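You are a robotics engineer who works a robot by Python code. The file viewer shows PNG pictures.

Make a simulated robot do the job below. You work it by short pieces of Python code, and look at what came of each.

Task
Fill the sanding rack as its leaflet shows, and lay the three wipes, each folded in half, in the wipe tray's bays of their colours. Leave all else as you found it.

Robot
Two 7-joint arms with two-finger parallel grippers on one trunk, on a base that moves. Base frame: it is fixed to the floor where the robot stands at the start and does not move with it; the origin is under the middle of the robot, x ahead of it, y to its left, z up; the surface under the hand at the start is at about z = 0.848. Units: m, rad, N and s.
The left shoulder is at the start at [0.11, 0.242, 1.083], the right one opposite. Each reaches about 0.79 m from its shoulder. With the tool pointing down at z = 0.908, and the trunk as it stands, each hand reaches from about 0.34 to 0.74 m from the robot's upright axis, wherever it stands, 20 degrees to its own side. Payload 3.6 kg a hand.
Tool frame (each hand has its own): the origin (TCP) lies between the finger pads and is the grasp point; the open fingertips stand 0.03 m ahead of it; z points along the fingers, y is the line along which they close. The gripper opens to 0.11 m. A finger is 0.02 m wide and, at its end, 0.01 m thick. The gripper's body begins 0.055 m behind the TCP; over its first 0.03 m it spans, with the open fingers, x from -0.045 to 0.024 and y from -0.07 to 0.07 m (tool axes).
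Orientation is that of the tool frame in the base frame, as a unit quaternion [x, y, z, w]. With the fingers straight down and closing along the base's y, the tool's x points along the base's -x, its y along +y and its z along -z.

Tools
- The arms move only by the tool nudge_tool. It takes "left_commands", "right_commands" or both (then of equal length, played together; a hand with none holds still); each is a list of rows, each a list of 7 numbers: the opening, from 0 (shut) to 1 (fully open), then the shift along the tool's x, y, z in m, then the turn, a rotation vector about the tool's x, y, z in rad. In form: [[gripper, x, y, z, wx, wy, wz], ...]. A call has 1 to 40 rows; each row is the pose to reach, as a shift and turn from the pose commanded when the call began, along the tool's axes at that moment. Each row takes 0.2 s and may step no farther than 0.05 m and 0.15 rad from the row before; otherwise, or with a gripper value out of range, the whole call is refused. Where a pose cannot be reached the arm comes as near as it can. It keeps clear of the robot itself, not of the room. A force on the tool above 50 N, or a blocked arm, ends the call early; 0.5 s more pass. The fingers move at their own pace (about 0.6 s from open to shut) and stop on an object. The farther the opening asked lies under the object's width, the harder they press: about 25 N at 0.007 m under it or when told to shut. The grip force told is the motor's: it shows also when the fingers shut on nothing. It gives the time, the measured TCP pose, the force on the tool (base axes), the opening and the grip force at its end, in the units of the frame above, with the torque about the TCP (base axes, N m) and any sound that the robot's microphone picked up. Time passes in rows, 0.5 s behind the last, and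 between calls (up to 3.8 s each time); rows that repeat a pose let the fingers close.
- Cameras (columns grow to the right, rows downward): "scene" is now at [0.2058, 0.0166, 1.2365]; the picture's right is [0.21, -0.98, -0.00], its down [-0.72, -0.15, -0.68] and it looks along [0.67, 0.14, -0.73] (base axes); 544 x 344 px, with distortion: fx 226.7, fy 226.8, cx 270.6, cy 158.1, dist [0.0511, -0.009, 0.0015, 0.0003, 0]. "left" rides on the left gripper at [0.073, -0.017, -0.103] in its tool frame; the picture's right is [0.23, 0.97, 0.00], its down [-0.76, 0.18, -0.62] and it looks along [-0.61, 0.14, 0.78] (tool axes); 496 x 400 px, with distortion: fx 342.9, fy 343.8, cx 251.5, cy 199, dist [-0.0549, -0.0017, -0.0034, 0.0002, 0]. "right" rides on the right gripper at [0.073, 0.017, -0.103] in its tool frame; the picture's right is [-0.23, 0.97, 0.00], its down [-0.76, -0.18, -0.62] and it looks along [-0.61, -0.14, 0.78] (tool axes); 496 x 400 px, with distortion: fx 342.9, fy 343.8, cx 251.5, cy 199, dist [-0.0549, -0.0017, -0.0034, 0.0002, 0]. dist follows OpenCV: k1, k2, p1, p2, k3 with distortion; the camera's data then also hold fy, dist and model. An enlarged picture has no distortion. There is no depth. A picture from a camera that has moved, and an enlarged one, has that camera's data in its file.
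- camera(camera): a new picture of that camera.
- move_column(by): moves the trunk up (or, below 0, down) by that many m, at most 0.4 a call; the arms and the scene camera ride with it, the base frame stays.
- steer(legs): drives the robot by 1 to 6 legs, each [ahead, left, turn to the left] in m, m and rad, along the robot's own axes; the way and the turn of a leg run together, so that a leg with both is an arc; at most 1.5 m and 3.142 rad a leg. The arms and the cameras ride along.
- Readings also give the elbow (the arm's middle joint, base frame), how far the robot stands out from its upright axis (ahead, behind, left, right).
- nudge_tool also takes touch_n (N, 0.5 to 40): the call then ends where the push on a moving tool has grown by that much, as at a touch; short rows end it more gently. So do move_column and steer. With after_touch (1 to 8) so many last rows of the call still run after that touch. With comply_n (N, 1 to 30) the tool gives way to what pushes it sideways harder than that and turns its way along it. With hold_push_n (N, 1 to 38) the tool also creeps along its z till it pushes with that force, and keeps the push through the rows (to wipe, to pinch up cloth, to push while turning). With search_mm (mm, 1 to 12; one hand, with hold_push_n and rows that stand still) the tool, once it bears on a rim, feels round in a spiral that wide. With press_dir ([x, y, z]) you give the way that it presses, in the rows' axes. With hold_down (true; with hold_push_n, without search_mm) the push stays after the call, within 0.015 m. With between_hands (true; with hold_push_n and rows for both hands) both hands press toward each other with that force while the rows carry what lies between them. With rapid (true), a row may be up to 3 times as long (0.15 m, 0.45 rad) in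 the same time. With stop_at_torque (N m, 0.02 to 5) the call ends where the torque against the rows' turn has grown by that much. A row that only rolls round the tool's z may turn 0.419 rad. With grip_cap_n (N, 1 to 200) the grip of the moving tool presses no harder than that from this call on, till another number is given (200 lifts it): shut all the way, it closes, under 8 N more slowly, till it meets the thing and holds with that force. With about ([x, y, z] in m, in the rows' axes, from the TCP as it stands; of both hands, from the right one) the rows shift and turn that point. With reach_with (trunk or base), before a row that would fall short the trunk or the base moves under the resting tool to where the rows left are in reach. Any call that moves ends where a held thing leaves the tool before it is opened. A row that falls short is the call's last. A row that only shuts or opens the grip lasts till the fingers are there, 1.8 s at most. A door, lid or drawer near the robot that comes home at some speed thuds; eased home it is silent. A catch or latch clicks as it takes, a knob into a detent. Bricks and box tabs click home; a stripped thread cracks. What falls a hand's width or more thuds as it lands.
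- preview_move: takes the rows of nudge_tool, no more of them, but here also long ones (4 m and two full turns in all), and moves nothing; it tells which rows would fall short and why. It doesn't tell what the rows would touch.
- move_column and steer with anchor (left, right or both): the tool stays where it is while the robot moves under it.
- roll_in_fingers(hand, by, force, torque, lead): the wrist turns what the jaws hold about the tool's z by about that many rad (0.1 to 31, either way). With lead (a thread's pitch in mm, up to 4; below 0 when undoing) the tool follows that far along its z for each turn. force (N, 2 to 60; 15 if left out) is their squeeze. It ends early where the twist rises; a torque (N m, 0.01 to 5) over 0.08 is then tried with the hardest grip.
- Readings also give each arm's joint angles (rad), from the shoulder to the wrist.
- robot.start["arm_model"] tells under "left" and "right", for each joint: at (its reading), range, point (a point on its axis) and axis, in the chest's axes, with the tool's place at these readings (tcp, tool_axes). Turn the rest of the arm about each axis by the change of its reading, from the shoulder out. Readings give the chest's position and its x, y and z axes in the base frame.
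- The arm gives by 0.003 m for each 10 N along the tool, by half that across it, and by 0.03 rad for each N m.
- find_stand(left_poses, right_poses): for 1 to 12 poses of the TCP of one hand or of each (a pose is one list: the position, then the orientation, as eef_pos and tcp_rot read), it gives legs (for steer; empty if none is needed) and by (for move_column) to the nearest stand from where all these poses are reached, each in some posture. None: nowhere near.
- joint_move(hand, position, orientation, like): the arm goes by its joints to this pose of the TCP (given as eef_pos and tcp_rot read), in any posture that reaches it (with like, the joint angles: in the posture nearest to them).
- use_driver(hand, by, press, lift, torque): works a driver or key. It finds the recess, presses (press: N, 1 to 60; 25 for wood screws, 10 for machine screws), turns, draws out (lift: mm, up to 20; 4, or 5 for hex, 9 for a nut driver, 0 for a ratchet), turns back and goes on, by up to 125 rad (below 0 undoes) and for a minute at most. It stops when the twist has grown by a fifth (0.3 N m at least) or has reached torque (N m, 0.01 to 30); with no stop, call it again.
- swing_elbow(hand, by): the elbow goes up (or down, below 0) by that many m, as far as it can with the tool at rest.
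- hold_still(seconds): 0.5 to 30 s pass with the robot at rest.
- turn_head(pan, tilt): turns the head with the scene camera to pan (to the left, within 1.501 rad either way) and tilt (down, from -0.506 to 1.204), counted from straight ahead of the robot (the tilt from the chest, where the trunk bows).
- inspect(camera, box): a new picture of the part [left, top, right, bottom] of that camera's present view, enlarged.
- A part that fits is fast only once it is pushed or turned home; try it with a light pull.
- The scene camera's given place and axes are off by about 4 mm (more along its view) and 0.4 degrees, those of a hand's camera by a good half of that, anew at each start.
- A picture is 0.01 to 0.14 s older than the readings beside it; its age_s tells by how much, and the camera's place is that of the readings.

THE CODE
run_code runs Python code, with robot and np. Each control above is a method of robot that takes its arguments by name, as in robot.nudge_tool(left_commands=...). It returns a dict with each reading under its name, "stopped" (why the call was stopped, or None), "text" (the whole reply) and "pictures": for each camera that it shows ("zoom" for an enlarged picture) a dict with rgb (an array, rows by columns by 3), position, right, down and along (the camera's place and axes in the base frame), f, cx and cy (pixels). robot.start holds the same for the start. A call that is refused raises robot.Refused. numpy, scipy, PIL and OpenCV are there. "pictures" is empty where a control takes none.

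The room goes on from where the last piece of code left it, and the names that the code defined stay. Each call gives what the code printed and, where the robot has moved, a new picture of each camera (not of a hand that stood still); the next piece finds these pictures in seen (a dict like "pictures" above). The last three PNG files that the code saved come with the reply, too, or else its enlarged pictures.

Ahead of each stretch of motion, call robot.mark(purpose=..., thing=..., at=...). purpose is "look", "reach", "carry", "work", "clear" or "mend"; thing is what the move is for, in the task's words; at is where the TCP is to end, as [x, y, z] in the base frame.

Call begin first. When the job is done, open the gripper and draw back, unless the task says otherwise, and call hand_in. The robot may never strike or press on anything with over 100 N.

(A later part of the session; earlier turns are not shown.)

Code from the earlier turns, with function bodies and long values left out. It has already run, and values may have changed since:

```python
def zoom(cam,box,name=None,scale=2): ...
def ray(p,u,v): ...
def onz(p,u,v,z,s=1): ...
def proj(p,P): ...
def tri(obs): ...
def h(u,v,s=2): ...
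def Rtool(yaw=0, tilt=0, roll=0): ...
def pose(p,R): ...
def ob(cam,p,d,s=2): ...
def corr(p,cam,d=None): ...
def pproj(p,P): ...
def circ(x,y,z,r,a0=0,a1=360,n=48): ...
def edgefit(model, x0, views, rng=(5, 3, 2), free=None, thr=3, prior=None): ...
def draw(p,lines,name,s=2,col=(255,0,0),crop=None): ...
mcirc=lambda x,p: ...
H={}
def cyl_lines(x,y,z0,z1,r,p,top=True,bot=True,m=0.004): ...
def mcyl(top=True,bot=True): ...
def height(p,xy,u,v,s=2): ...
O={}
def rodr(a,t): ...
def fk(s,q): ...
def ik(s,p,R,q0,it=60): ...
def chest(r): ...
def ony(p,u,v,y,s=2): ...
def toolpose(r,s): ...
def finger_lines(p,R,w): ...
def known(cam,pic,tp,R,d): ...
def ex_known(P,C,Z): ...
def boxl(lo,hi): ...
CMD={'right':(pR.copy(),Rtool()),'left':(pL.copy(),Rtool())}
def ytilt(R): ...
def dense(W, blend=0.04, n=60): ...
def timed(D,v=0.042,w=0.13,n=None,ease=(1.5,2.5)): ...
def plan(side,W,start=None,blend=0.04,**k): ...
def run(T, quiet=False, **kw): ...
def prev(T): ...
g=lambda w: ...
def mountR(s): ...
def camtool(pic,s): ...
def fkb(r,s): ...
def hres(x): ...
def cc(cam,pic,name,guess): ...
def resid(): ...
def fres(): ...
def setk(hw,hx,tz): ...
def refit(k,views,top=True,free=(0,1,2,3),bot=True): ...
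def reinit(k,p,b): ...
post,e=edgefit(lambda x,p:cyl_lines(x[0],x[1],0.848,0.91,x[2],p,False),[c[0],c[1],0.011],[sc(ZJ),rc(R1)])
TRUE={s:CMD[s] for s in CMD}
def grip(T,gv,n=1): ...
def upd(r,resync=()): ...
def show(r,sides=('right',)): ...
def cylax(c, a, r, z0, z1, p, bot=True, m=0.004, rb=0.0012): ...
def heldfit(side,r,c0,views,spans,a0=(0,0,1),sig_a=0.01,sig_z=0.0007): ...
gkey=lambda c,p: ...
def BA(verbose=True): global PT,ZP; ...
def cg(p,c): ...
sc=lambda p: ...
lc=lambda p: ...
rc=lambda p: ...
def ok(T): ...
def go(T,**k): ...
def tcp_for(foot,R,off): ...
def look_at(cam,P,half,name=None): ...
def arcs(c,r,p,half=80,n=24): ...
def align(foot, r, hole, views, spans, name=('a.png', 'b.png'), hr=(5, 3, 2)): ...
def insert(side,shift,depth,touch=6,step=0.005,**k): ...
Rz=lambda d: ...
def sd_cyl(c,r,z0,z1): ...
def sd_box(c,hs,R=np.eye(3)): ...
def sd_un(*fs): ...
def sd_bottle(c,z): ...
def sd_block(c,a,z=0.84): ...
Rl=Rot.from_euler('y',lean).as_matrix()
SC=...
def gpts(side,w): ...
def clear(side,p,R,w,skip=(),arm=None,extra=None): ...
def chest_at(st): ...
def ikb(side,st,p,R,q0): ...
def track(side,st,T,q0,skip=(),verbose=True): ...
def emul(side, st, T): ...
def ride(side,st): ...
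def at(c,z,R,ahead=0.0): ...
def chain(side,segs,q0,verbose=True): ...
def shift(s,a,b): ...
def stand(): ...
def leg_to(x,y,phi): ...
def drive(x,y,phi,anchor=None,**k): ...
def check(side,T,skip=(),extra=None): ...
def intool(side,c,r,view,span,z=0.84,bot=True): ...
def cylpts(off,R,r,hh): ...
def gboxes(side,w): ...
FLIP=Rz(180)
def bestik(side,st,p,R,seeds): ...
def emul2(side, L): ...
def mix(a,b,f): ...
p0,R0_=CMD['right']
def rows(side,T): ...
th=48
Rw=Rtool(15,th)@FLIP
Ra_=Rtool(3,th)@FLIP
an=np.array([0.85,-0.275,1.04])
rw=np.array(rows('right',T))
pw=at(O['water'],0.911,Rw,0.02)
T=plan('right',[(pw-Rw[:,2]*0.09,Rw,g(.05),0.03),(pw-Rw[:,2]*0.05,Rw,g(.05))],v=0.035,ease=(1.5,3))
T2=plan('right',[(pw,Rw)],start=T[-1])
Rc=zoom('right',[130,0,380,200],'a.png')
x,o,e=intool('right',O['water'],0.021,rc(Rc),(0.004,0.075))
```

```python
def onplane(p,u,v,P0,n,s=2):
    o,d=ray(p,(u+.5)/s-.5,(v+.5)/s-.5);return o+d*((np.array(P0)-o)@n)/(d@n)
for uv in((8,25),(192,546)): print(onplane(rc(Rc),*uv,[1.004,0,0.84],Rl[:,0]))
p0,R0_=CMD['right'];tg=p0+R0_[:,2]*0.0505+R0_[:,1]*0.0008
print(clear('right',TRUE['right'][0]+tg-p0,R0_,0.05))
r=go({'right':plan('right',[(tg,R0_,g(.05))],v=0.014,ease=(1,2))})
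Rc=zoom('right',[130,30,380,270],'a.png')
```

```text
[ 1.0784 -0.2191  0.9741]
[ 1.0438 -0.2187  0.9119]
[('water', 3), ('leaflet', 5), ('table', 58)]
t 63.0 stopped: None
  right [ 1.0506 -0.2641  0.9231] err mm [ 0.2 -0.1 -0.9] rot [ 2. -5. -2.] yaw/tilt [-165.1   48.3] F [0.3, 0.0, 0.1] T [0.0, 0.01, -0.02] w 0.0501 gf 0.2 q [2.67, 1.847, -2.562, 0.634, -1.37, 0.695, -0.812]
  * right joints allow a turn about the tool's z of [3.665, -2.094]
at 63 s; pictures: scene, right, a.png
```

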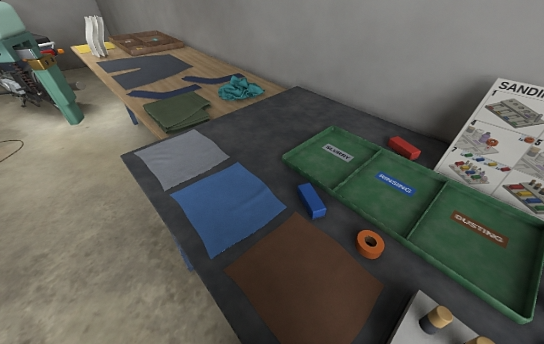

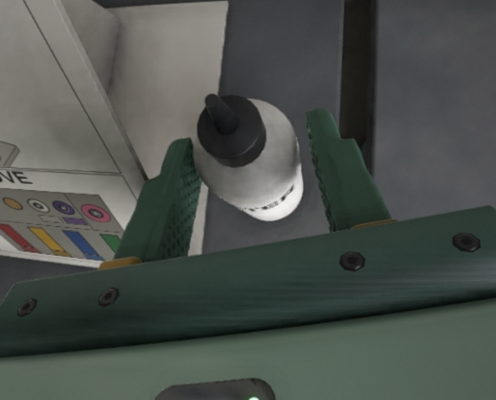

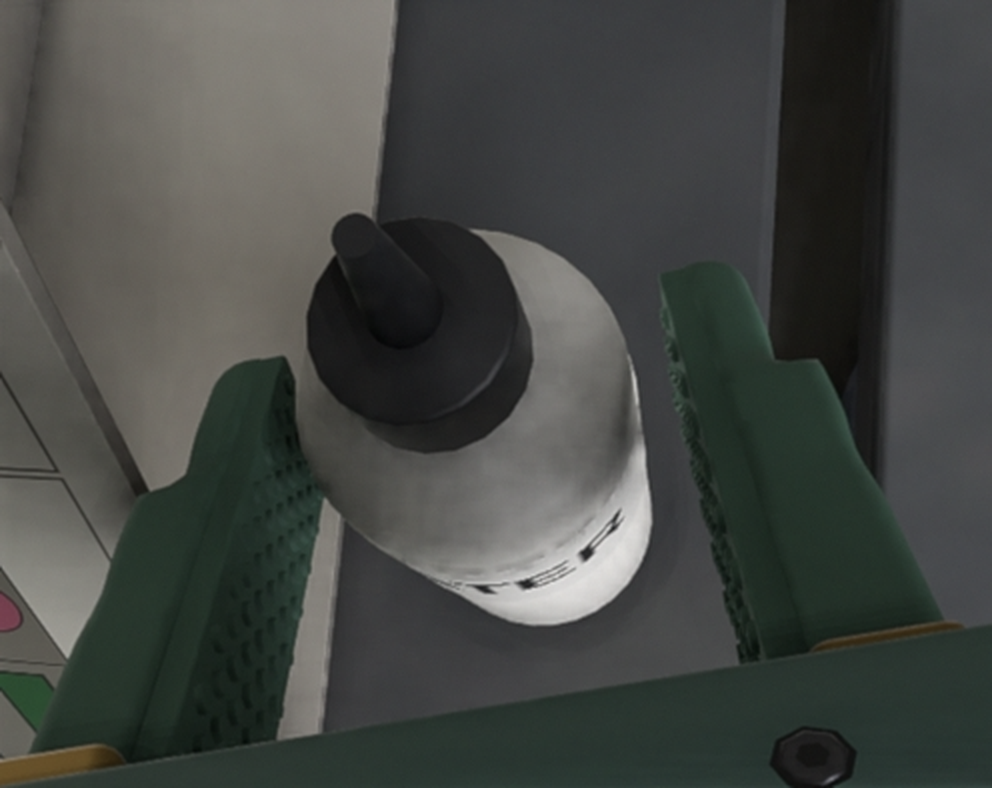

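```python
p0,R0_=CMD['right']
r=go({'right':[(p0,R0_,0.0)]})
Rc=zoom('right',[130,30,380,270])
def bottle_lines(c,a,p,foot=True):
    a=a/np.linalg.norm(a);L=cylax(c,a,0.021,0.004,0.05,p,foot,rb=0.003)
    e1=np.cross(a,[0,1,0]);e1/=np.linalg.norm(e1);e2=np.cross(a,e1);t=np.linspace(0,6.28,30)[:,None]
    return L,[c+a*0.107+0.0112*(np.cos(t)*e1+np.sin(t)*e2),c+a*0.127+0.0022*(np.cos(t)*e1+np.sin(t)*e2)]
x,off,e=intool('right',O['water'],0.021,rc(Rc),(0.004,0.04));print(x,off,e)
draw(rc(Rc),sum(bottle_lines(np.r_[x,0.84],np.array([0,0,1.]),rc(Rc)),[]),'a.png');Rc_grip=Rc
```

```text
t 63.9 stopped: None
  right [ 1.05   -0.2656  0.9241] err mm [-0.4 -1.6  0.1] rot [-3. -2. -1.] yaw/tilt [-165.1   48.1] F [-1.9, 0.3, 1.7] T [-0.04, 0.02, 0.01] w 0.0407 gf 24.9 q [2.674, 1.843, -2.569, 0.63, -1.372, 0.696, -0.81]
  * left_mean force [-0.14, 0.16, 0.08]
  * right_mean force [-0.4, -0.06, 0.35]
  * right joints allow a turn about the tool's z of [3.665, -2.094]
[ 1.0637 -0.2615] [-0.053  -0.0007  0.0668] 0.2502879046850518
at 64 s; pictures: scene, right, a.png
```

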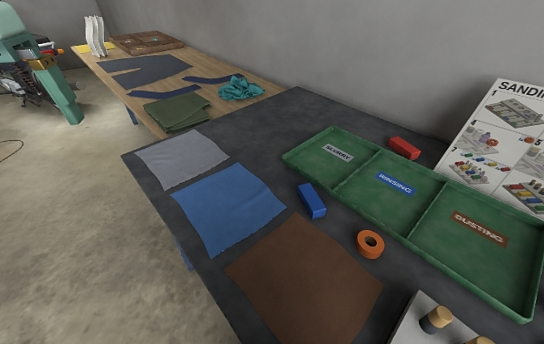

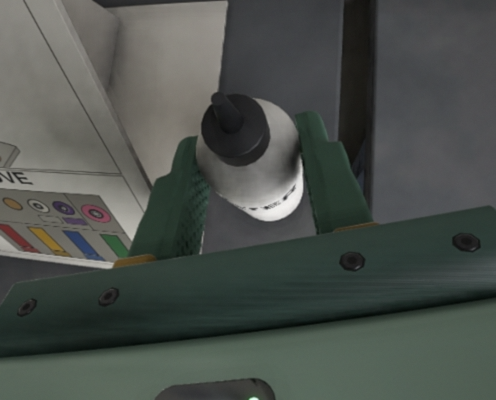

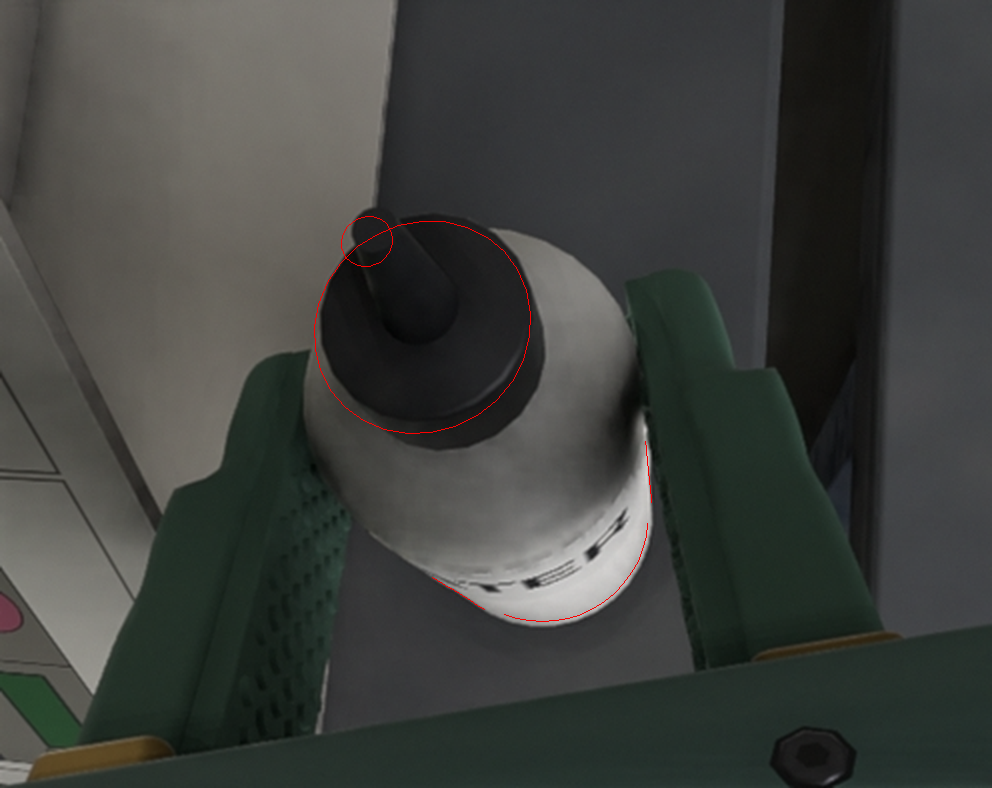

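```python
off=np.array([-0.053,-0.0004,0.0668]);EX=(cylpts(off,Rw,.021,.09),0.042)
p0=CMD['right'][0];an2=np.array([0.81,-0.228,1.02])
T=plan('right',[(p0+[-0.012,-0.005,0.05],Rw,0,0.04),(p0+[-0.1,-0.005,0.09],Rw,0,0.06),(an2,Rw,0)])
check('right',T[1:],('water','table'),EX)
SP=(0.0,0.0,10,0.1);Rp=Rtool(37,th)@FLIP;hov=tcp_for([H['h4'][0],H['h4'][1],0.881],Rp,off)
s=tuple(stand())
print(emul2('right',[(s,t[0],t[1]) for t in T[::3]]+[(mix(s,SP,f),an2,Rw) for f in(0,.33,.66,1)]+[(SP,hov+[0,0,0.05],Rp),(SP,hov-[0,0,0.035],Rp)]))
robot.mark(purpose='carry',thing='water bottle',at=list(hov-[0,0,0.033]))
r=go({'right':T})
r=drive(*SP[:3],'right')
```

```text
right rows 8 ikerr 0.0002 q [ 1.22  2.54 -1.71  2.1  -2.22  0.29  0.81] [('leaflet', 18), ('green', 66), ('yellow', 66), ('soap', 89)]
every row is in reach
t 66.3 stopped: None
  right [ 0.8096 -0.2287  1.0203] err mm [-0.4 -0.7  0.3] rot [-2.  1.  4.] yaw/tilt [-164.8   47.9] F [-0.4, 0.2, -1.3] T [0.01, -0.01, -0.01] w 0.0408 gf 24.9 q [1.332, 2.56, -1.709, 2.107, -2.105, 0.38, 0.585]
  * right joints allow a turn about the tool's z of [2.443, -4.538]
t 73.3 stopped: None
  left [0.428  0.3479 1.2121] err mm [0. 0. 0.] rot [ 0. -0.  0.] yaw/tilt [10.8  0.6] F [0.3, -0.1, -0.5] T [0.05, 0.01, -0.03] w 0.1101 gf 0.0 q [2.522, 0.761, -2.035, 1.587, 2.827, -2.08, 1.438]
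  right [ 0.8103 -0.2262  1.0207] err mm [0. 0. 0.] rot [ 0.  0. -0.] yaw/tilt [-164.7   47.9] F [-0.3, -0.6, -1.5] T [0.02, 0.01, -0.02] w 0.0408 gf 24.6 q [1.517, 0.686, -1.274, 0.944, -2.189, 0.918, -0.038]
leg [-0.128  0.08  -0.823] stand [ 0.0008 -0.0007 10.2536  0.1007] [-0.0011, -0.0006, 0.185] [0.787, 0.298, 0.514, 0.487]
at 73 s; pictures: scene, right, left
```

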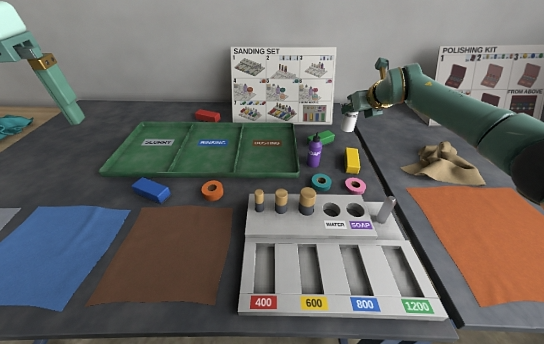

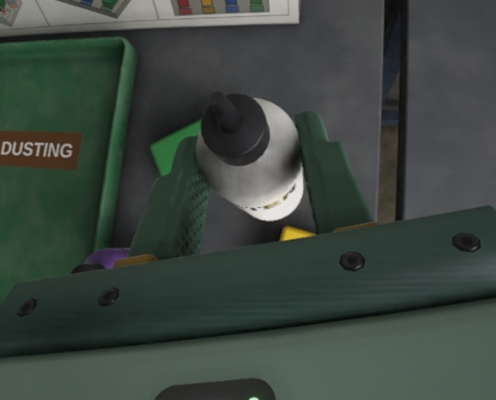

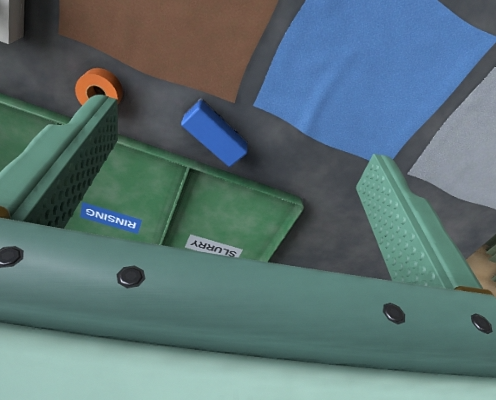

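```python
p,R=TRUE['right'];F=p+R@off
Zw=look_at('scene',F+[0,0,0.05],46)
def mb(x,p): return cylax(np.array([x[0],x[1],F[2]]),np.array([0,x[2],1.]),0.021,0.004,0.055,p,True,rb=0.003)
x,e=edgefit(mb,[F[0],F[1],0],[sc(Zw)],rng=(10,5,2));print(F,x,e)
Zs=zoom('scene',[290,120,400,200]);Zbl=zoom('scene',[125,165,235,215]);Zrd=zoom('scene',[170,92,250,142]);Zrk=zoom('scene',[230,185,460,330])
refit('soap',[sc(Zs)],False,(0,1))
T=plan('right',[([0.66,-0.20,1.03],Rtool(26,th)@FLIP,0,0.08),(hov+[0,0,0.06],Rp,0,0.035),(hov,Rp,0)],ease=(1.5,3))
assert check('right',T[:-2],('water',),EX)>6
r=go({'right':T})
Za=look_at('scene',[0.534,-0.13,0.89],46);Ra=zoom('right',[170,110,370,270])
p,R=TRUE['right'];F=p+R@off;print('foot by arm',F,H['h4'])
x=align(F,0.021,H['h4'],[sc(Za),rc(Ra)],[(0.003,0.018),(0.003,0.03)])
```

```text
[ 0.8237 -0.222   0.9366] [ 0.8197 -0.2204 -0.0066] 0.26579760691694454
soap [ 0.7523 -0.1107  0.0211  0.075   0.84  ] 0.31
right rows 9 ikerr 0.0001 q [ 1.29  1.23 -1.34  2.28 -2.62  1.01  0.53] [('big', 25), ('top', 31), ('soap', 57), ('post', 62)]
t 75.9 stopped: None
  right [ 0.5226 -0.1378  0.9622] err mm [-0.5  1.  -2.8] rot [-1.  4. -1.] yaw/tilt [-143.    47.7] F [0.0, 1.0, -2.6] T [-0.04, 0.0, 0.01] w 0.0408 gf 24.6 q [1.206, 1.216, -1.349, 2.262, -2.707, 0.96, 0.572]
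  * right joints allow a turn about the tool's z of [3.142, -4.014]
foot by arm [ 0.5333 -0.1291  0.8781] [ 0.5341 -0.13    0.8761  0.0218]
  view: foot [ 0.5333 -0.1297] hole [ 0.5335 -0.1297] diff mm [0.2 0. ] slope [-0.77  0.31] 0.25 0.16
  view: foot [ 0.5335 -0.1289] hole [ 0.5349 -0.1296] diff mm [ 1.5 -0.7] slope [-0.11 -0.19] 0.27 0.67
  shift mm [ 1.4 -0.4] foot z 0.8795
at 76 s; pictures: scene, right, a.png, b.png
```

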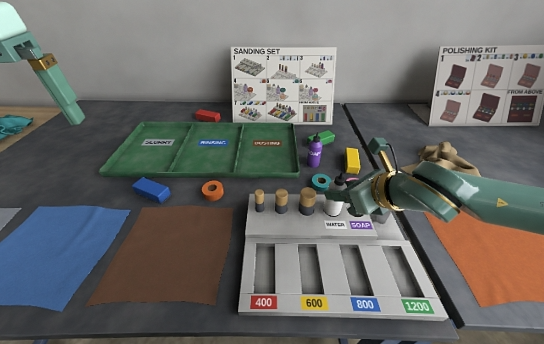

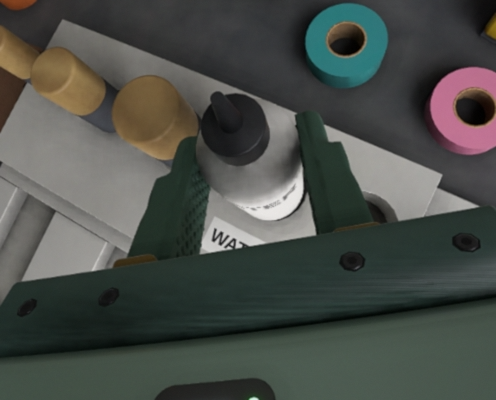

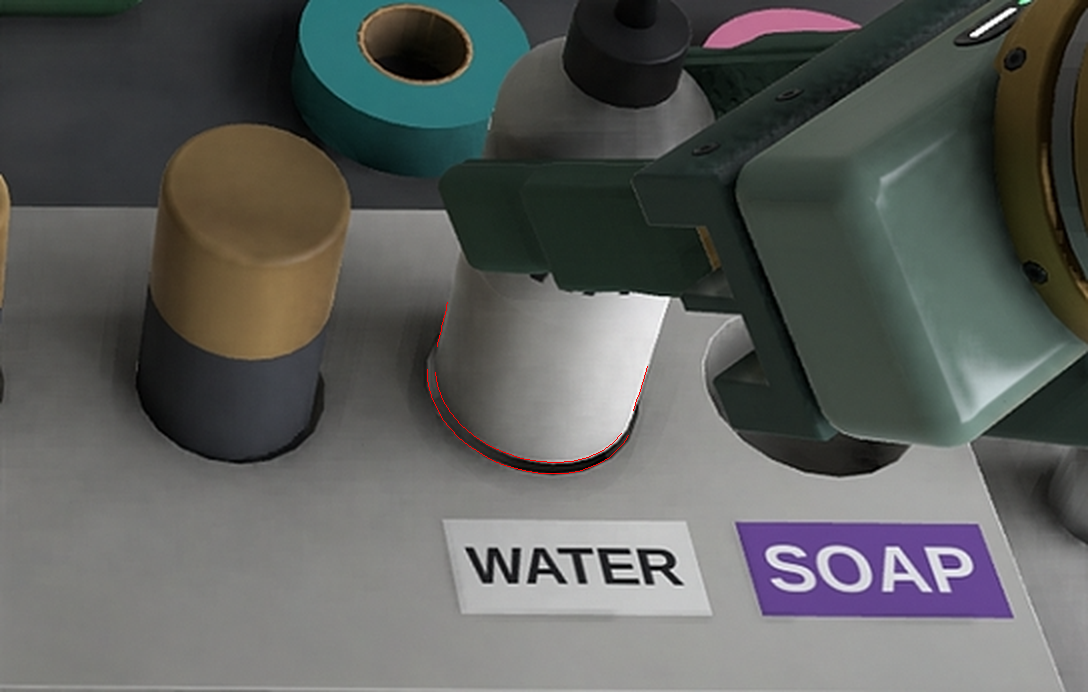

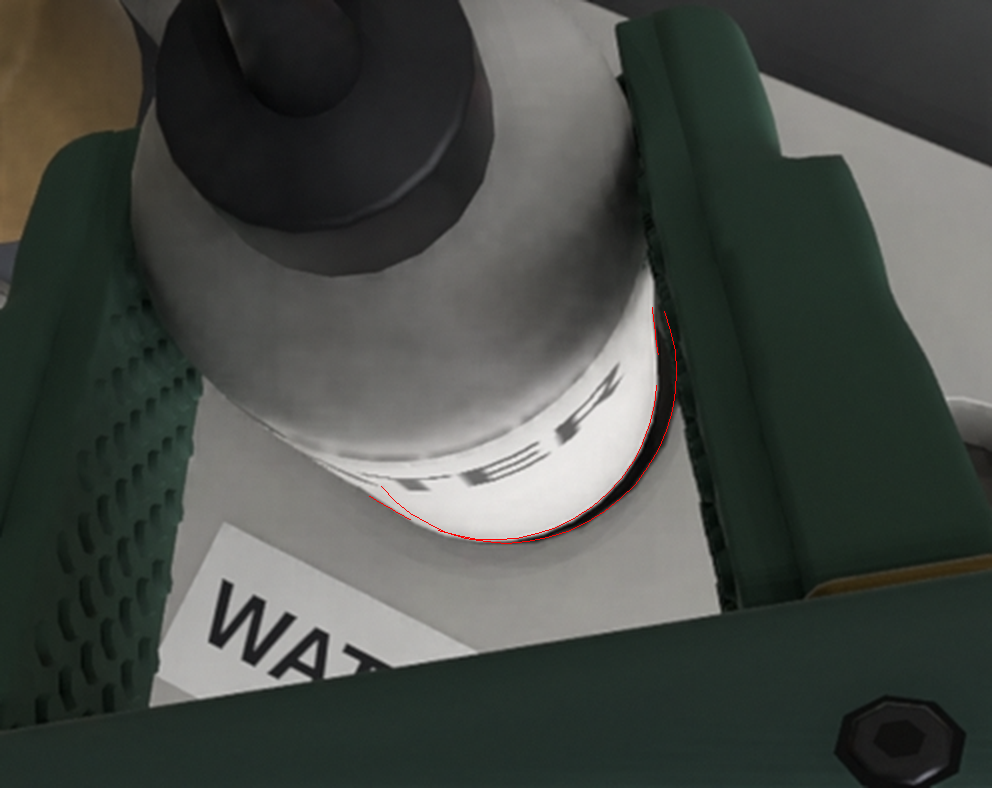

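```python
r=insert('right',[0.0013,-0.0004],0.035)
print(TRUE['right'][0]+TRUE['right'][1]@off)
```

```text
t 78.4 stopped: stopped in row 9 (right hand): the force on the tool changed by as much as was asked; the commanded pose now lies on the row's line, as far along as the tool got
  right [ 0.5247 -0.1396  0.9338] err mm [0. 0. 0.] rot [ 0. -0. -0.] yaw/tilt [-143.1   48. ] F [-0.9, 0.4, -1.6] T [0.01, -0.02, 0.01] w 0.0408 gf 24.9 q [1.122, 1.194, -1.354, 2.215, -2.787, 0.895, 0.616]
  * right joints allow a turn about the tool's z of [3.142, -3.84]
  * stopped in row 9 (right hand) the force on the tool changed by as much as was asked; the commanded pose now lies on the row's line, as far along as the tool got
[ 0.536  -0.131   0.8497]
at 78 s; pictures: scene, right
```

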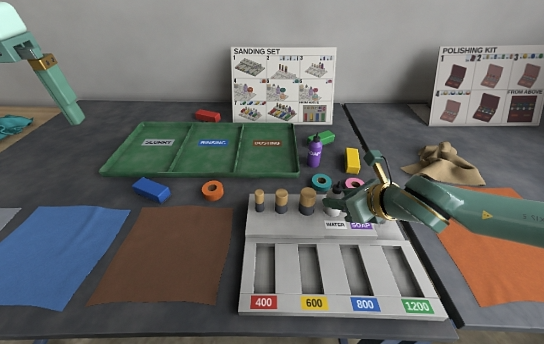

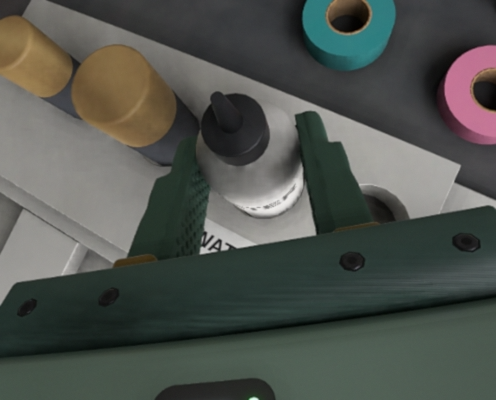

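```python
SC['water']=sd_bottle(H['h4'],.848)
p0,R0_=CMD['right']
for ts,pp in ((22,50),(26,55),(26,45)):
    Rs=Rtool(10,ts)@FLIP;ps_=at(O['soap'],0.909,Rs,0.012)
    T4=plan('right',[(p0+[-0.015,-0.012,0.085],R0_,g(.051),0.04),([0.63,-0.14,1.05],Rtool(22,35)@FLIP,g(.06),0.06),(ps_-Rs[:,2]*0.075,Rs,g(.068),0.04),(ps_,Rs)],start=(p0,R0_,g(.051)))
    check('right',T4)
    R4_=Rtool(pp,ts)@FLIP;pl=at(H['h5'],0.917,R4_,0.012)
    T5=plan('right',[(ps_+[-0.01,0,0.09],Rs,g(.05)),(pl+[0.03,-0.005,0.085],R4_),(pl+[0,0,0.06],R4_),(pl,R4_)],start=T4[-1])
    check('right',T5,('soap',));print(ok({'right':T4+T5}),len(T4+T5))
```

```text
right rows 12 ikerr 0.0001 q [ 1.49  0.35 -1.37  0.75 -2.34  1.35  0.04] [('water', 2), ('soap', 11), ('big', 12), ('post', 21)]
right rows 12 ikerr 0.0001 q [ 1.41  1.16 -1.46  1.97 -2.15  1.26 -0.22] [('water', 8), ('top', 20), ('post', 26), ('tray', 41)]
True 24
right rows 11 ikerr 0.0001 q [ 1.46  0.41 -1.35  0.88 -2.4   1.3   0.15] [('water', 2), ('big', 12), ('soap', 13), ('post', 22)]
right rows 13 ikerr 0.0001 q [ 1.35  1.2  -1.42  1.97 -2.08  1.17 -0.33] [('water', 11), ('top', 20), ('post', 22), ('tray', 40)]
True 24
right rows 11 ikerr 0.0001 q [ 1.46  0.41 -1.35  0.88 -2.4   1.3   0.15] [('water', 2), ('big', 12), ('soap', 13), ('post', 22)]
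right rows 12 ikerr 0.0001 q [ 1.35  1.2  -1.43  2.02 -2.21  1.18 -0.07] [('water', 5), ('top', 20), ('post', 20), ('tray', 40)]
True 23
at 78 s; pictures: scene
```

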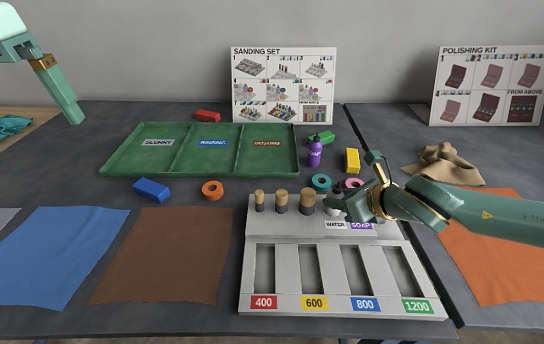

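```python
ts=24;O['soap'][:2]=[0.7524,-0.1107]
Rs=Rtool(10,ts)@FLIP;ps_=at(O['soap'],0.909,Rs,0.012)
robot.mark(purpose='clear',thing='water bottle',at=list(p0+[-0.02,-0.015,0.085]))
T4=plan('right',[(p0+[-0.02,-0.015,0.085],R0_,g(.053),0.04),([0.63,-0.14,1.055],Rtool(22,35)@FLIP,g(.06),0.06),(ps_-Rs[:,2]*0.08,Rs,g(.07),0.04),(ps_,Rs)],start=(p0,R0_,g(.053)),ease=(2,3))
check('right',T4);assert ok({'right':T4})
r=go({'right':[(p0,R0_,g(.053))]},quiet=True)
robot.mark(purpose='reach',thing='soap bottle',at=list(ps_))
r=go({'right':T4})
Rc=zoom('right',[110,60,390,290])
def capfit(view,c):
    return edgefit(lambda x,p:[circ(x[0],x[1],0.84+0.107,0.011)],c[:2],[view],rng=(20,10,4,2))
draw(rc(Rc),sum(bottle_lines(np.r_[O['soap'][:2],0.84],np.array([0,0,1.]),rc(Rc)),[]),'a.png')
p,R=TRUE['right'];print(R.T@(np.r_[O['soap'][:2],0.84]-p))
```

```text
right rows 12 ikerr 0.0001 q [ 1.47  0.39 -1.36  0.82 -2.38  1.33  0.1 ] [('water', 3), ('big', 12), ('soap', 12), ('post', 19)]
t 82.0 stopped: None
  right [ 0.7467 -0.1103  0.9195] err mm [-0.9  1.2 -0.5] rot [5. 7. 1.] yaw/tilt [-169.9   23.7] F [-0.8, 0.3, -0.9] T [0.0, 0.01, 0.03] w 0.0699 gf 0.0 q [1.475, 0.389, -1.358, 0.824, -2.368, 1.33, 0.096]
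  * right joints allow a turn about the tool's z of [2.967, -3.142]
[-0.0268  0.0019  0.075 ]
at 82 s; pictures: scene, right, a.png
```

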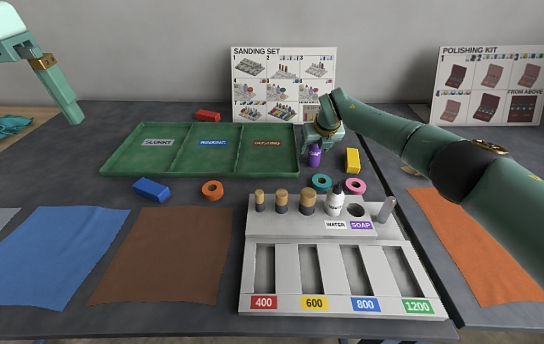

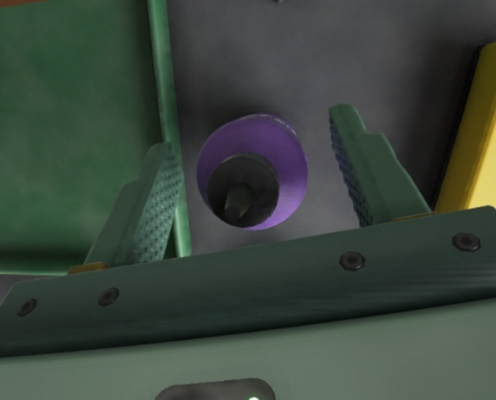

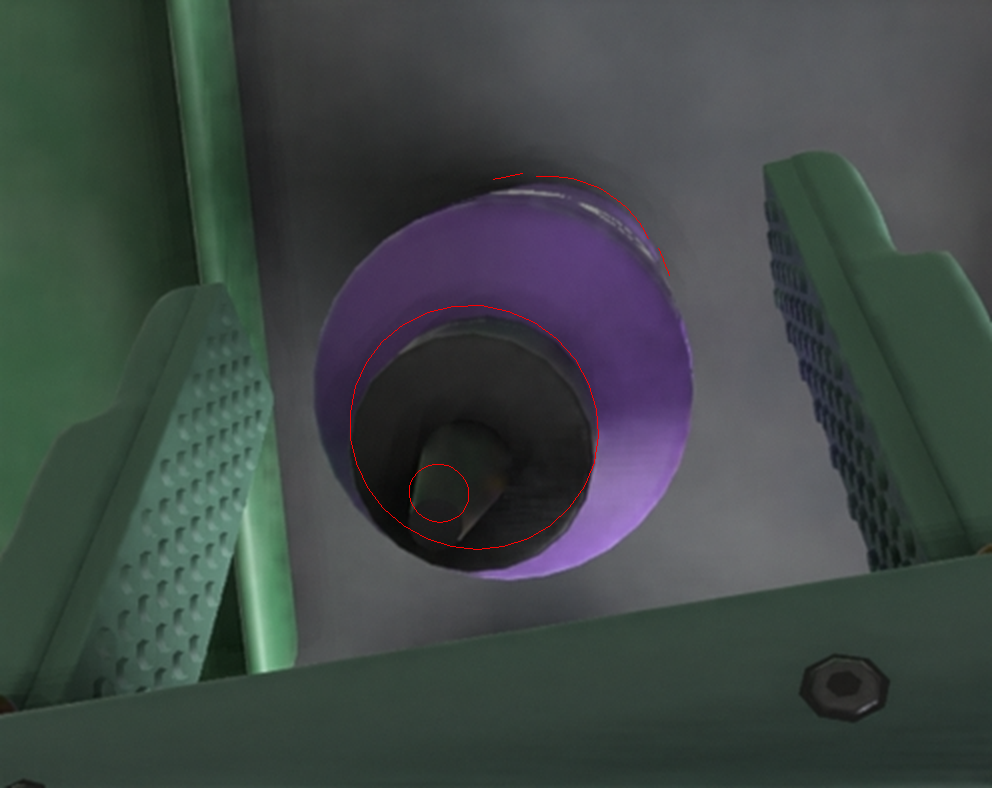

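```python
x,e=capfit(rc(Rc),O['soap']);p,R=TRUE['right'];o=R.T@(np.r_[x,0.84]-p);print(x,o,e)
p0,R0_=CMD['right'];p1=p0+R0_[:,1]*np.clip(o[1],-.003,.003)
r=go({'right':[(p1,R0_,g(0.06)),(p1,R0_,0.0)]})
assert 0.038<r['right_grip_width']<0.044
Rc=zoom('right',[110,60,390,290]);x,e=capfit(rc(Rc),x);p,R=TRUE['right'];off=R.T@(np.r_[x,0.84]-p);print(x,off,e)
EX=(cylpts(off,Rs,.021,.09),0.042)
R4_=Rtool(58,ts)@FLIP;hov=tcp_for([H['h5'][0],H['h5'][1],0.8815],R4_,off)
T=plan('right',[(p1+[-0.008,0,0.08],Rs,0,0.05),(hov+[0.05,-0.015,0.05],Rtool(50,ts)@FLIP,0,0.04),(hov+[0,0,0.035],R4_,0,0.025),(hov,R4_,0)],ease=(1.5,3))
assert check('right',T[1:-2],('soap','table'),EX)>8
robot.mark(purpose='carry',thing='soap bottle',at=list(hov-[0,0,0.033]))
r=go({'right':T})
Za=look_at('scene',[0.534,-0.19,0.89],46);Ra=zoom('right',[60,0,460,320])
p,R=TRUE['right'];F=p+R@off;print('foot by arm',F,H['h5'])
x=align(F,0.021,H['h5'],[sc(Za)],[(0.003,0.018)])
draw(rc(Ra),sum(bottle_lines(F,np.array([0,0,1.]),rc(Ra)),[])+[circ(*H[k]) for k in H]+[PT[k] for k in PT if k.startswith('top_')],'b.png')
```

```text
[ 0.7515 -0.1113] [-0.0277  0.0023  0.0746] 1.3734933618550935
t 83.0 stopped: None
  right [ 0.7488 -0.112   0.9188] err mm [ 0.8  1.8 -1.2] rot [ 4. -3.  3.] yaw/tilt [-169.8   24.2] F [2.2, 0.6, 1.5] T [-0.01, -0.07, 0.02] w 0.0414 gf 25.3 q [1.471, 0.401, -1.358, 0.845, -2.374, 1.323, 0.106]
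  * right joints allow a turn about the tool's z of [2.967, -3.142]
[ 0.7529 -0.111 ] [-0.0284  0.      0.0736] 0.3700381459386016
right rows 9 ikerr 0.0001 q [ 1.45  1.19 -1.33  1.96 -2.03  1.4  -0.47] [('water', 18), ('top', 31), ('post', 36), ('tray', 42)]
t 85.9 stopped: None
  right [ 0.5322 -0.1916  0.96  ] err mm [-0.9  1.6 -0.3] rot [-2.  6. -6.] yaw/tilt [-122.3   23.7] F [0.3, -0.2, -1.7] T [-0.04, -0.01, 0.0] w 0.0414 gf 25.0 q [1.395, 1.185, -1.349, 1.969, -2.059, 1.335, -0.438]
  * right joints allow a turn about the tool's z of [4.014, -2.618]
foot by arm [ 0.5339 -0.1884  0.8812] [ 0.5352 -0.1899  0.8761  0.0218]
  view: foot [ 0.5341 -0.1891] hole [ 0.5346 -0.1893] diff mm [ 0.5 -0.3] slope [-0.78  0.44] 0.28 0.27
  shift mm [ 0.5 -0.3] foot z 0.8812
at 86 s; pictures: scene, right, a.png, b.png
```

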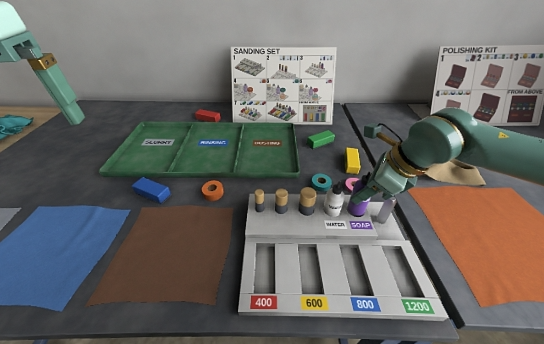

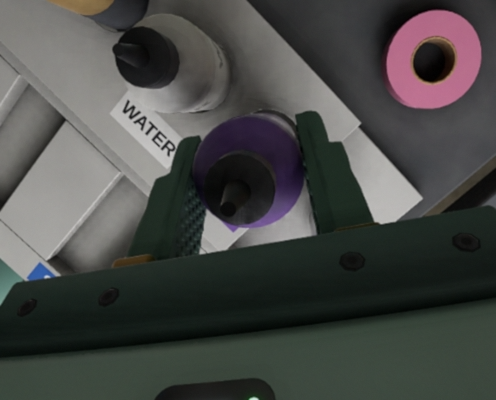

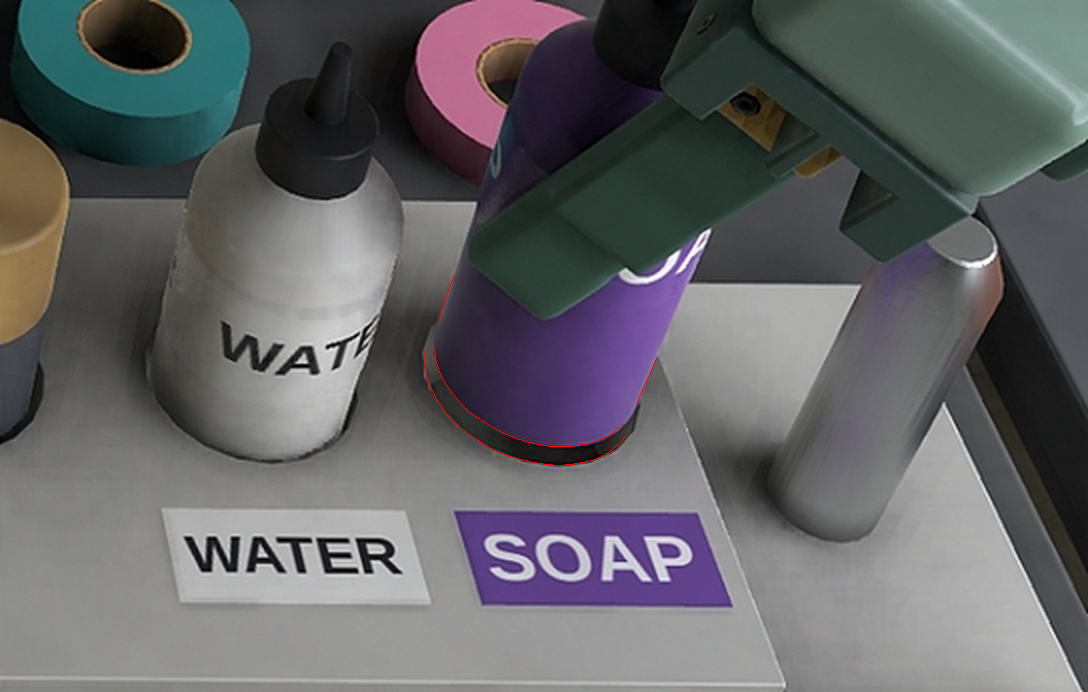

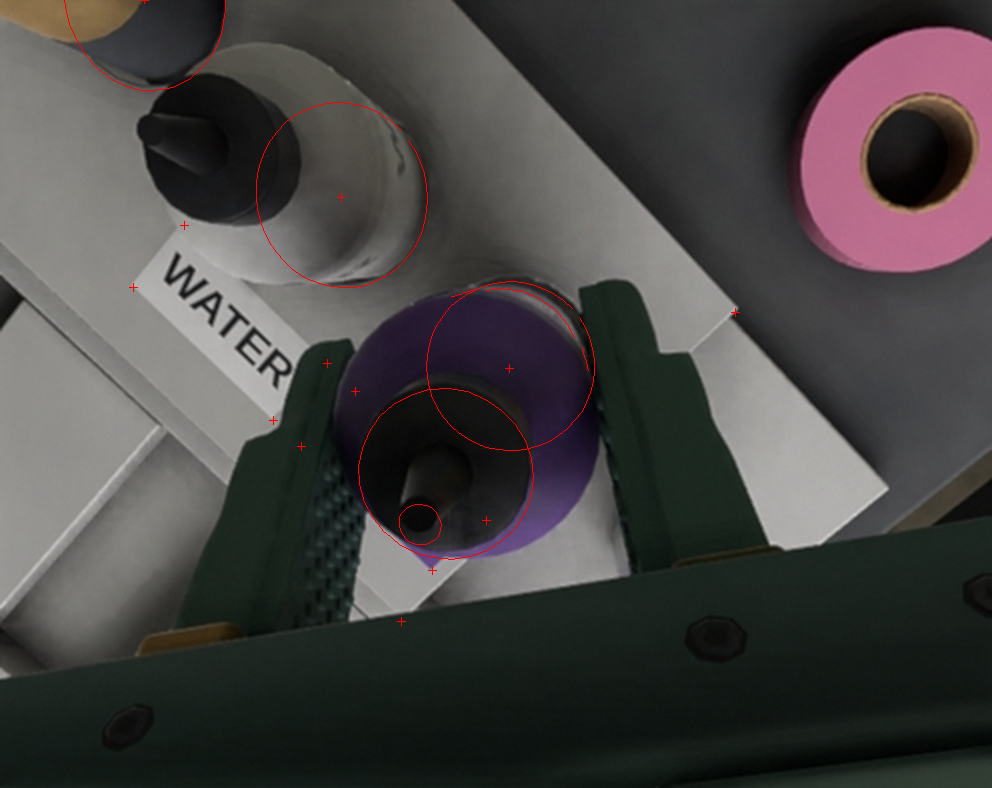

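```python
r=insert('right',[0.0011,-0.0007],0.037)
print(TRUE['right'][0]+TRUE['right'][1]@off)
```

```text
t 88.4 stopped: stopped in row 9 (right hand): the force on the tool changed by as much as was asked; the commanded pose now lies on the row's line, as far along as the tool got
  right [ 0.5343 -0.1933  0.9272] err mm [0. 0. 0.] rot [ 0. -0.  0.] yaw/tilt [-122.2   23.8] F [-0.5, -0.4, -0.7] T [-0.03, 0.0, -0.03] w 0.0414 gf 25.4 q [1.323, 1.171, -1.365, 1.936, -2.08, 1.25, -0.428]
  * right joints allow a turn about the tool's z of [4.014, -2.618]
  * stopped in row 9 (right hand) the force on the tool changed by as much as was asked; the commanded pose now lies on the row's line, as far along as the tool got
[ 0.5362 -0.1901  0.8484]
at 88 s; pictures: scene, right
```

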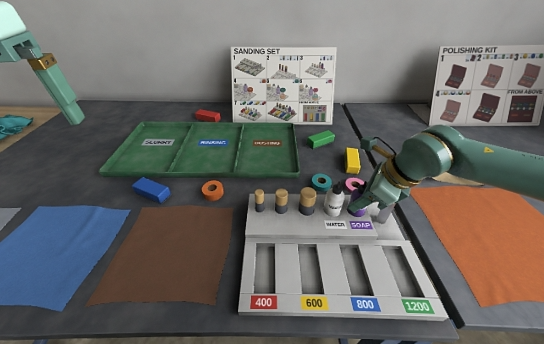

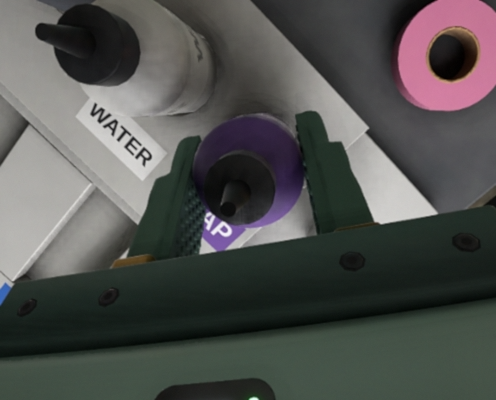

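```python
SC['soap']=sd_bottle(H['h5'],.848)
def rollfit(view,c,ztop,ri=0.0128):
    x,e=edgefit(lambda x,p:[circ(x[0],x[1],x[2],0.029),circ(x[0],x[1],x[2],ri)],[c[0],c[1],ztop],[view],free=[0,1],rng=(8,4,2));return x,e
for k,hh,v in(('orange',.025,sc(Zbl)),('teal',.019,sc(Zs)),('pink',.015,sc(Zs))): print(k,PT[k],rollfit(v,PT[k],0.84+hh))
post,e=edgefit(lambda x,p:cyl_lines(x[0],x[1],0.848,0.91,x[2],p,False),post,[sc(Za)]);print('post',post,e)
p0,R0_=CMD['right']
for tr,ps,pp in((25,42,75),(30,42,80),(35,42,80)):
    Ro=Rtool(ps,tr)@FLIP;po=at(PT['orange'],0.856,Ro,0.021)
    T4=plan('right',[(p0+[-0.008,-0.013,0.085],R0_,g(.053),0.04),([0.56,0.05,1.03],Rtool(48,tr)@FLIP,g(.08),0.08),(po-Ro[:,2]*0.06,Ro,g(.08),0.04),(po,Ro)],start=(p0,R0_,g(.053)))
    check('right',T4);print(ok({'right':T4}))
    R4_=Rtool(pp,tr)@FLIP;pl=at(post,0.864,R4_,0.021)
    T5=plan('right',[(po+[0,-0.01,0.12],Ro,g(.07)),([0.56,-0.1,1.04],Rtool(62,tr)@FLIP),(pl+[0,0,0.12],R4_),(pl,R4_)],start=T4[-1])
    check('right',T5,('orange',));print(ok({'right':T4+T5}),len(T4+T5))
```

```text
orange [0.6094 0.1962 0.8642] (array([0.6086, 0.1962, 0.865 ]), 0.2505565917779775)
teal [ 0.6535 -0.1245  0.859 ] (array([ 0.6532, -0.1244,  0.859 ]), 0.2508639146405454)
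pink [ 0.6443 -0.224   0.8548] (array([ 0.6436, -0.2236,  0.855 ]), 0.24219265859805897)
post [ 0.5265 -0.2575  0.0114] 0.24062448494409677
right rows 15 ikerr 0.0001 q [ 1.38 -0.14 -1.42  0.77 -2.46  1.24  0.06] [('soap', 4), ('table', 4), ('orange', 11), ('water', 14)]
True
right rows 19 ikerr 0.0001 q [ 1.2   1.28 -1.36  1.76 -1.78  1.15 -1.08] [('post', 7), ('table', 12), ('top', 13), ('deck', 18)]
True 34
right rows 15 ikerr 0.0001 q [ 1.34 -0.07 -1.42  0.91 -2.54  1.18  0.17] [('table', 3), ('soap', 4), ('orange', 11), ('water', 14)]
True
right rows 19 ikerr 0.0001 q [ 1.14  1.29 -1.32  1.7  -1.63  1.13 -1.3 ] [('post', 9), ('table', 11), ('deck', 15), ('top', 16)]
True 34
right rows 15 ikerr 0.0 q [ 1.3  -0.02 -1.41  1.02 -2.63  1.12  0.28] [('table', 3), ('soap', 4), ('orange', 11), ('water', 14)]
True
right rows 19 ikerr 0.0001 q [ 1.08  1.3  -1.27  1.67 -1.49  1.07 -1.4 ] [('table', 11), ('post', 13), ('deck', 14), ('top', 16)]
True 34
at 88 s; pictures: scene
```

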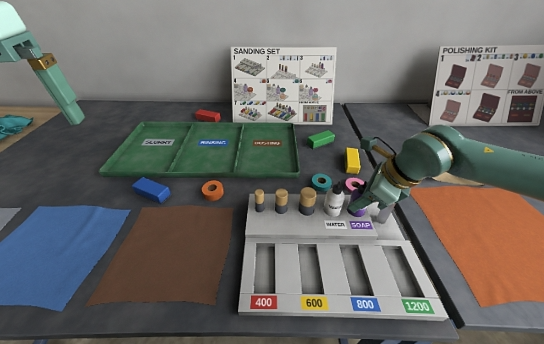

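```python
tr=30;Ro=Rtool(42,tr)@FLIP;po=at([0.609,0.1962],0.857,Ro,0.021)
robot.mark(purpose='clear',thing='soap bottle',at=list(p0+[-0.008,-0.013,0.085]))
T4=plan('right',[(p0+[-0.008,-0.013,0.095],R0_,g(.054),0.04),([0.56,0.05,1.04],Rtool(48,tr)@FLIP,g(.08),0.08),(po-Ro[:,2]*0.06,Ro,g(.08),0.04),(po,Ro)],start=(p0,R0_,g(.054)),ease=(2,3.5))
check('right',T4);assert ok({'right':T4})
r=go({'right':[(p0,R0_,g(.054))]},quiet=True)
robot.mark(purpose='reach',thing='orange roll',at=list(po))
r=go({'right':T4})
Rc=zoom('right',[110,40,390,270])
x,e=rollfit(rc(Rc),PT['orange'],0.865);p,R=TRUE['right'];o=R.T@(np.r_[x[:2],0.84]-p);print(x,e,o)
draw(rc(Rc),[circ(*x,0.029),circ(*x,0.0128),circ(x[0],x[1],0.84,0.0122)],'a.png')
```

```text
right rows 16 ikerr 0.0002 q [ 1.34 -0.07 -1.42  0.92 -2.54  1.18  0.18] [('table', 4), ('soap', 5), ('orange', 11), ('water', 13)]
t 92.8 stopped: None
  right [0.6    0.1883 0.8761] err mm [-1.2 -0.8  0.9] rot [ 0. -2.  5.] yaw/tilt [-137.7   30.1] F [-0.4, 0.3, -0.1] T [0.0, -0.03, 0.05] w 0.0805 gf 0.2 q [1.375, -0.049, -1.482, 0.958, -2.498, 1.166, 0.225]
  * right joints allow a turn about the tool's z of [2.967, -3.491]
[0.6124 0.1965 0.865 ] 0.36161763639099953 [-0.0054  0.0022  0.0386]
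at 93 s; pictures: scene, right, a.png
```

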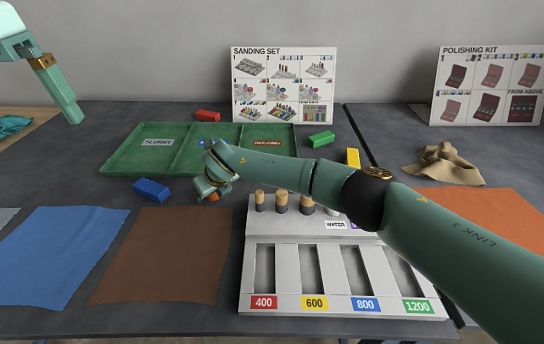

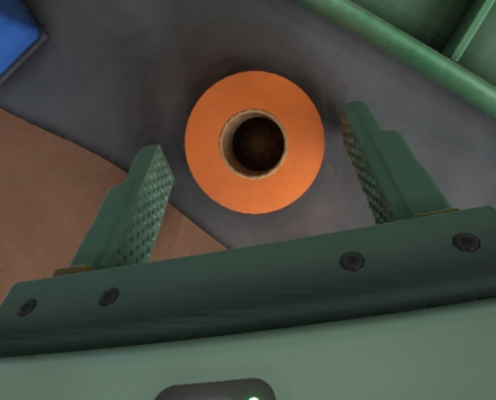

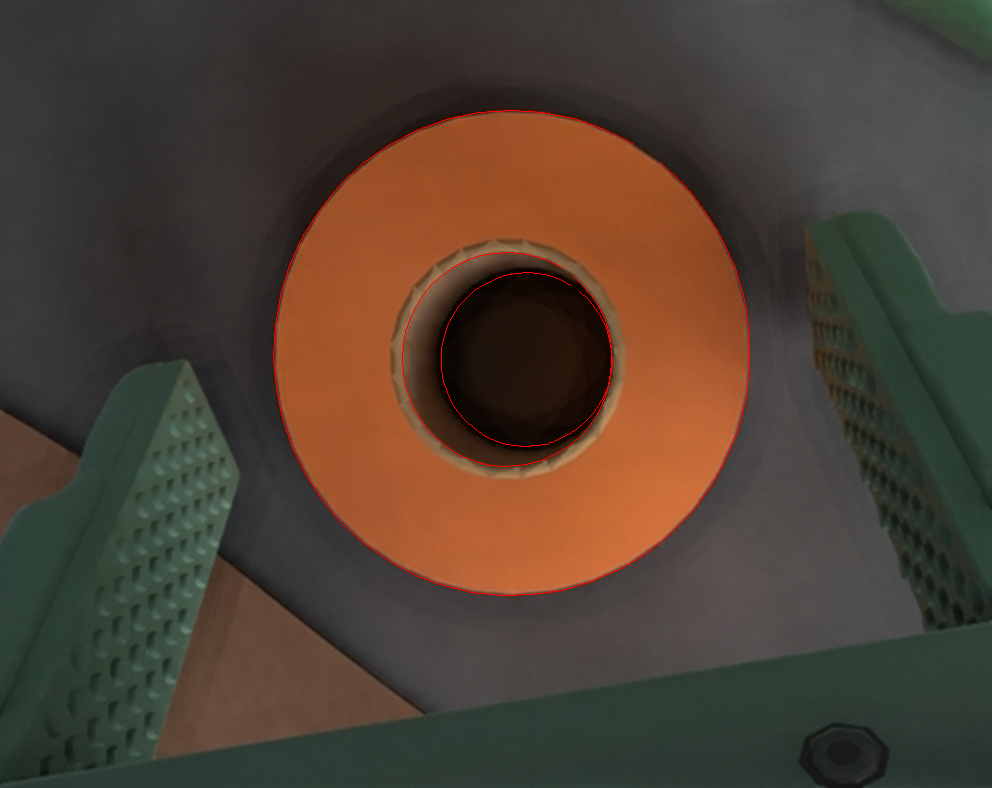

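```python
def center_on(side,o,des):
    R=CMD[side][1];d=R@(np.array(o)-np.array(des));d[2]=0;return CMD[side][0]+d
des=Ro.T@(np.r_[0.609,0.1962,0.84]-po)
p1=center_on('right',o,des);print(p1-CMD['right'][0]);R0_=CMD['right'][1]
r=go({'right':[(p1,R0_,g(0.07)),(p1,R0_,0.0)]})
assert 0.054<r['right_grip_width']<0.06
Rc=zoom('right',[110,40,390,270]);x,e=rollfit(rc(Rc),x,0.865);p,R=TRUE['right'];off=R.T@(np.r_[x[:2],0.84]-p);print(x,e,off)
EX=(cylpts(off,Ro,.029,.025),0.058)
R4_=Rtool(78,tr)@FLIP;hov=tcp_for([post[0],post[1],0.940],R4_,off)
T=plan('right',[(p1+[0.0,-0.01,0.15],Ro,0,0.08),([0.575,-0.12,1.05],Rtool(62,tr)@FLIP,0,0.08),(hov+[0,0,0.045],R4_,0,0.035),(hov,R4_,0)],ease=(1.5,3))
assert check('right',T[1:-2],('orange','table'),EX)>8
robot.mark(purpose='carry',thing='orange roll',at=list(hov-[0,0,0.092]))
r=go({'right':T})
Za=look_at('scene',[0.527,-0.257,0.93],46,'a.png');Ra=zoom('right',[170,80,340,215],'b.png')
```

```text
[0.0045 0.0011 0.    ]
t 94.0 stopped: None
  right [0.6039 0.1896 0.8759] err mm [-1.8 -0.7  0.7] rot [ 1. -1.  4.] yaw/tilt [-137.8   30.1] F [-0.7, 0.0, 1.5] T [0.0, 0.01, 0.01] w 0.0559 gf 25.3 q [1.377, -0.066, -1.475, 0.911, -2.478, 1.154, 0.197]
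  * right joints allow a turn about the tool's z of [2.967, -3.491]
[0.6128 0.1976 0.865 ] 0.29534890391521296 [-0.0076  0.      0.037 ]
right rows 15 ikerr 0.0001 q [ 1.45  1.37 -1.32  1.82 -1.66  1.41 -1.22] [('soap', 20), ('water', 29), ('post', 36), ('tray', 42)]
t 98.0 stopped: None
  right [ 0.5249 -0.2704  0.9736] err mm [ 0.8 -1.2 -2.3] rot [5. 0. 5.] yaw/tilt [-101.7   30.3] F [0.3, -0.1, -0.9] T [0.01, 0.0, -0.01] w 0.0559 gf 24.5 q [1.386, 1.377, -1.337, 1.819, -1.635, 1.326, -1.227]
  * right joints allow a turn about the tool's z of [4.189, -1.745]
at 98 s; pictures: scene, right, a.png, b.png
```

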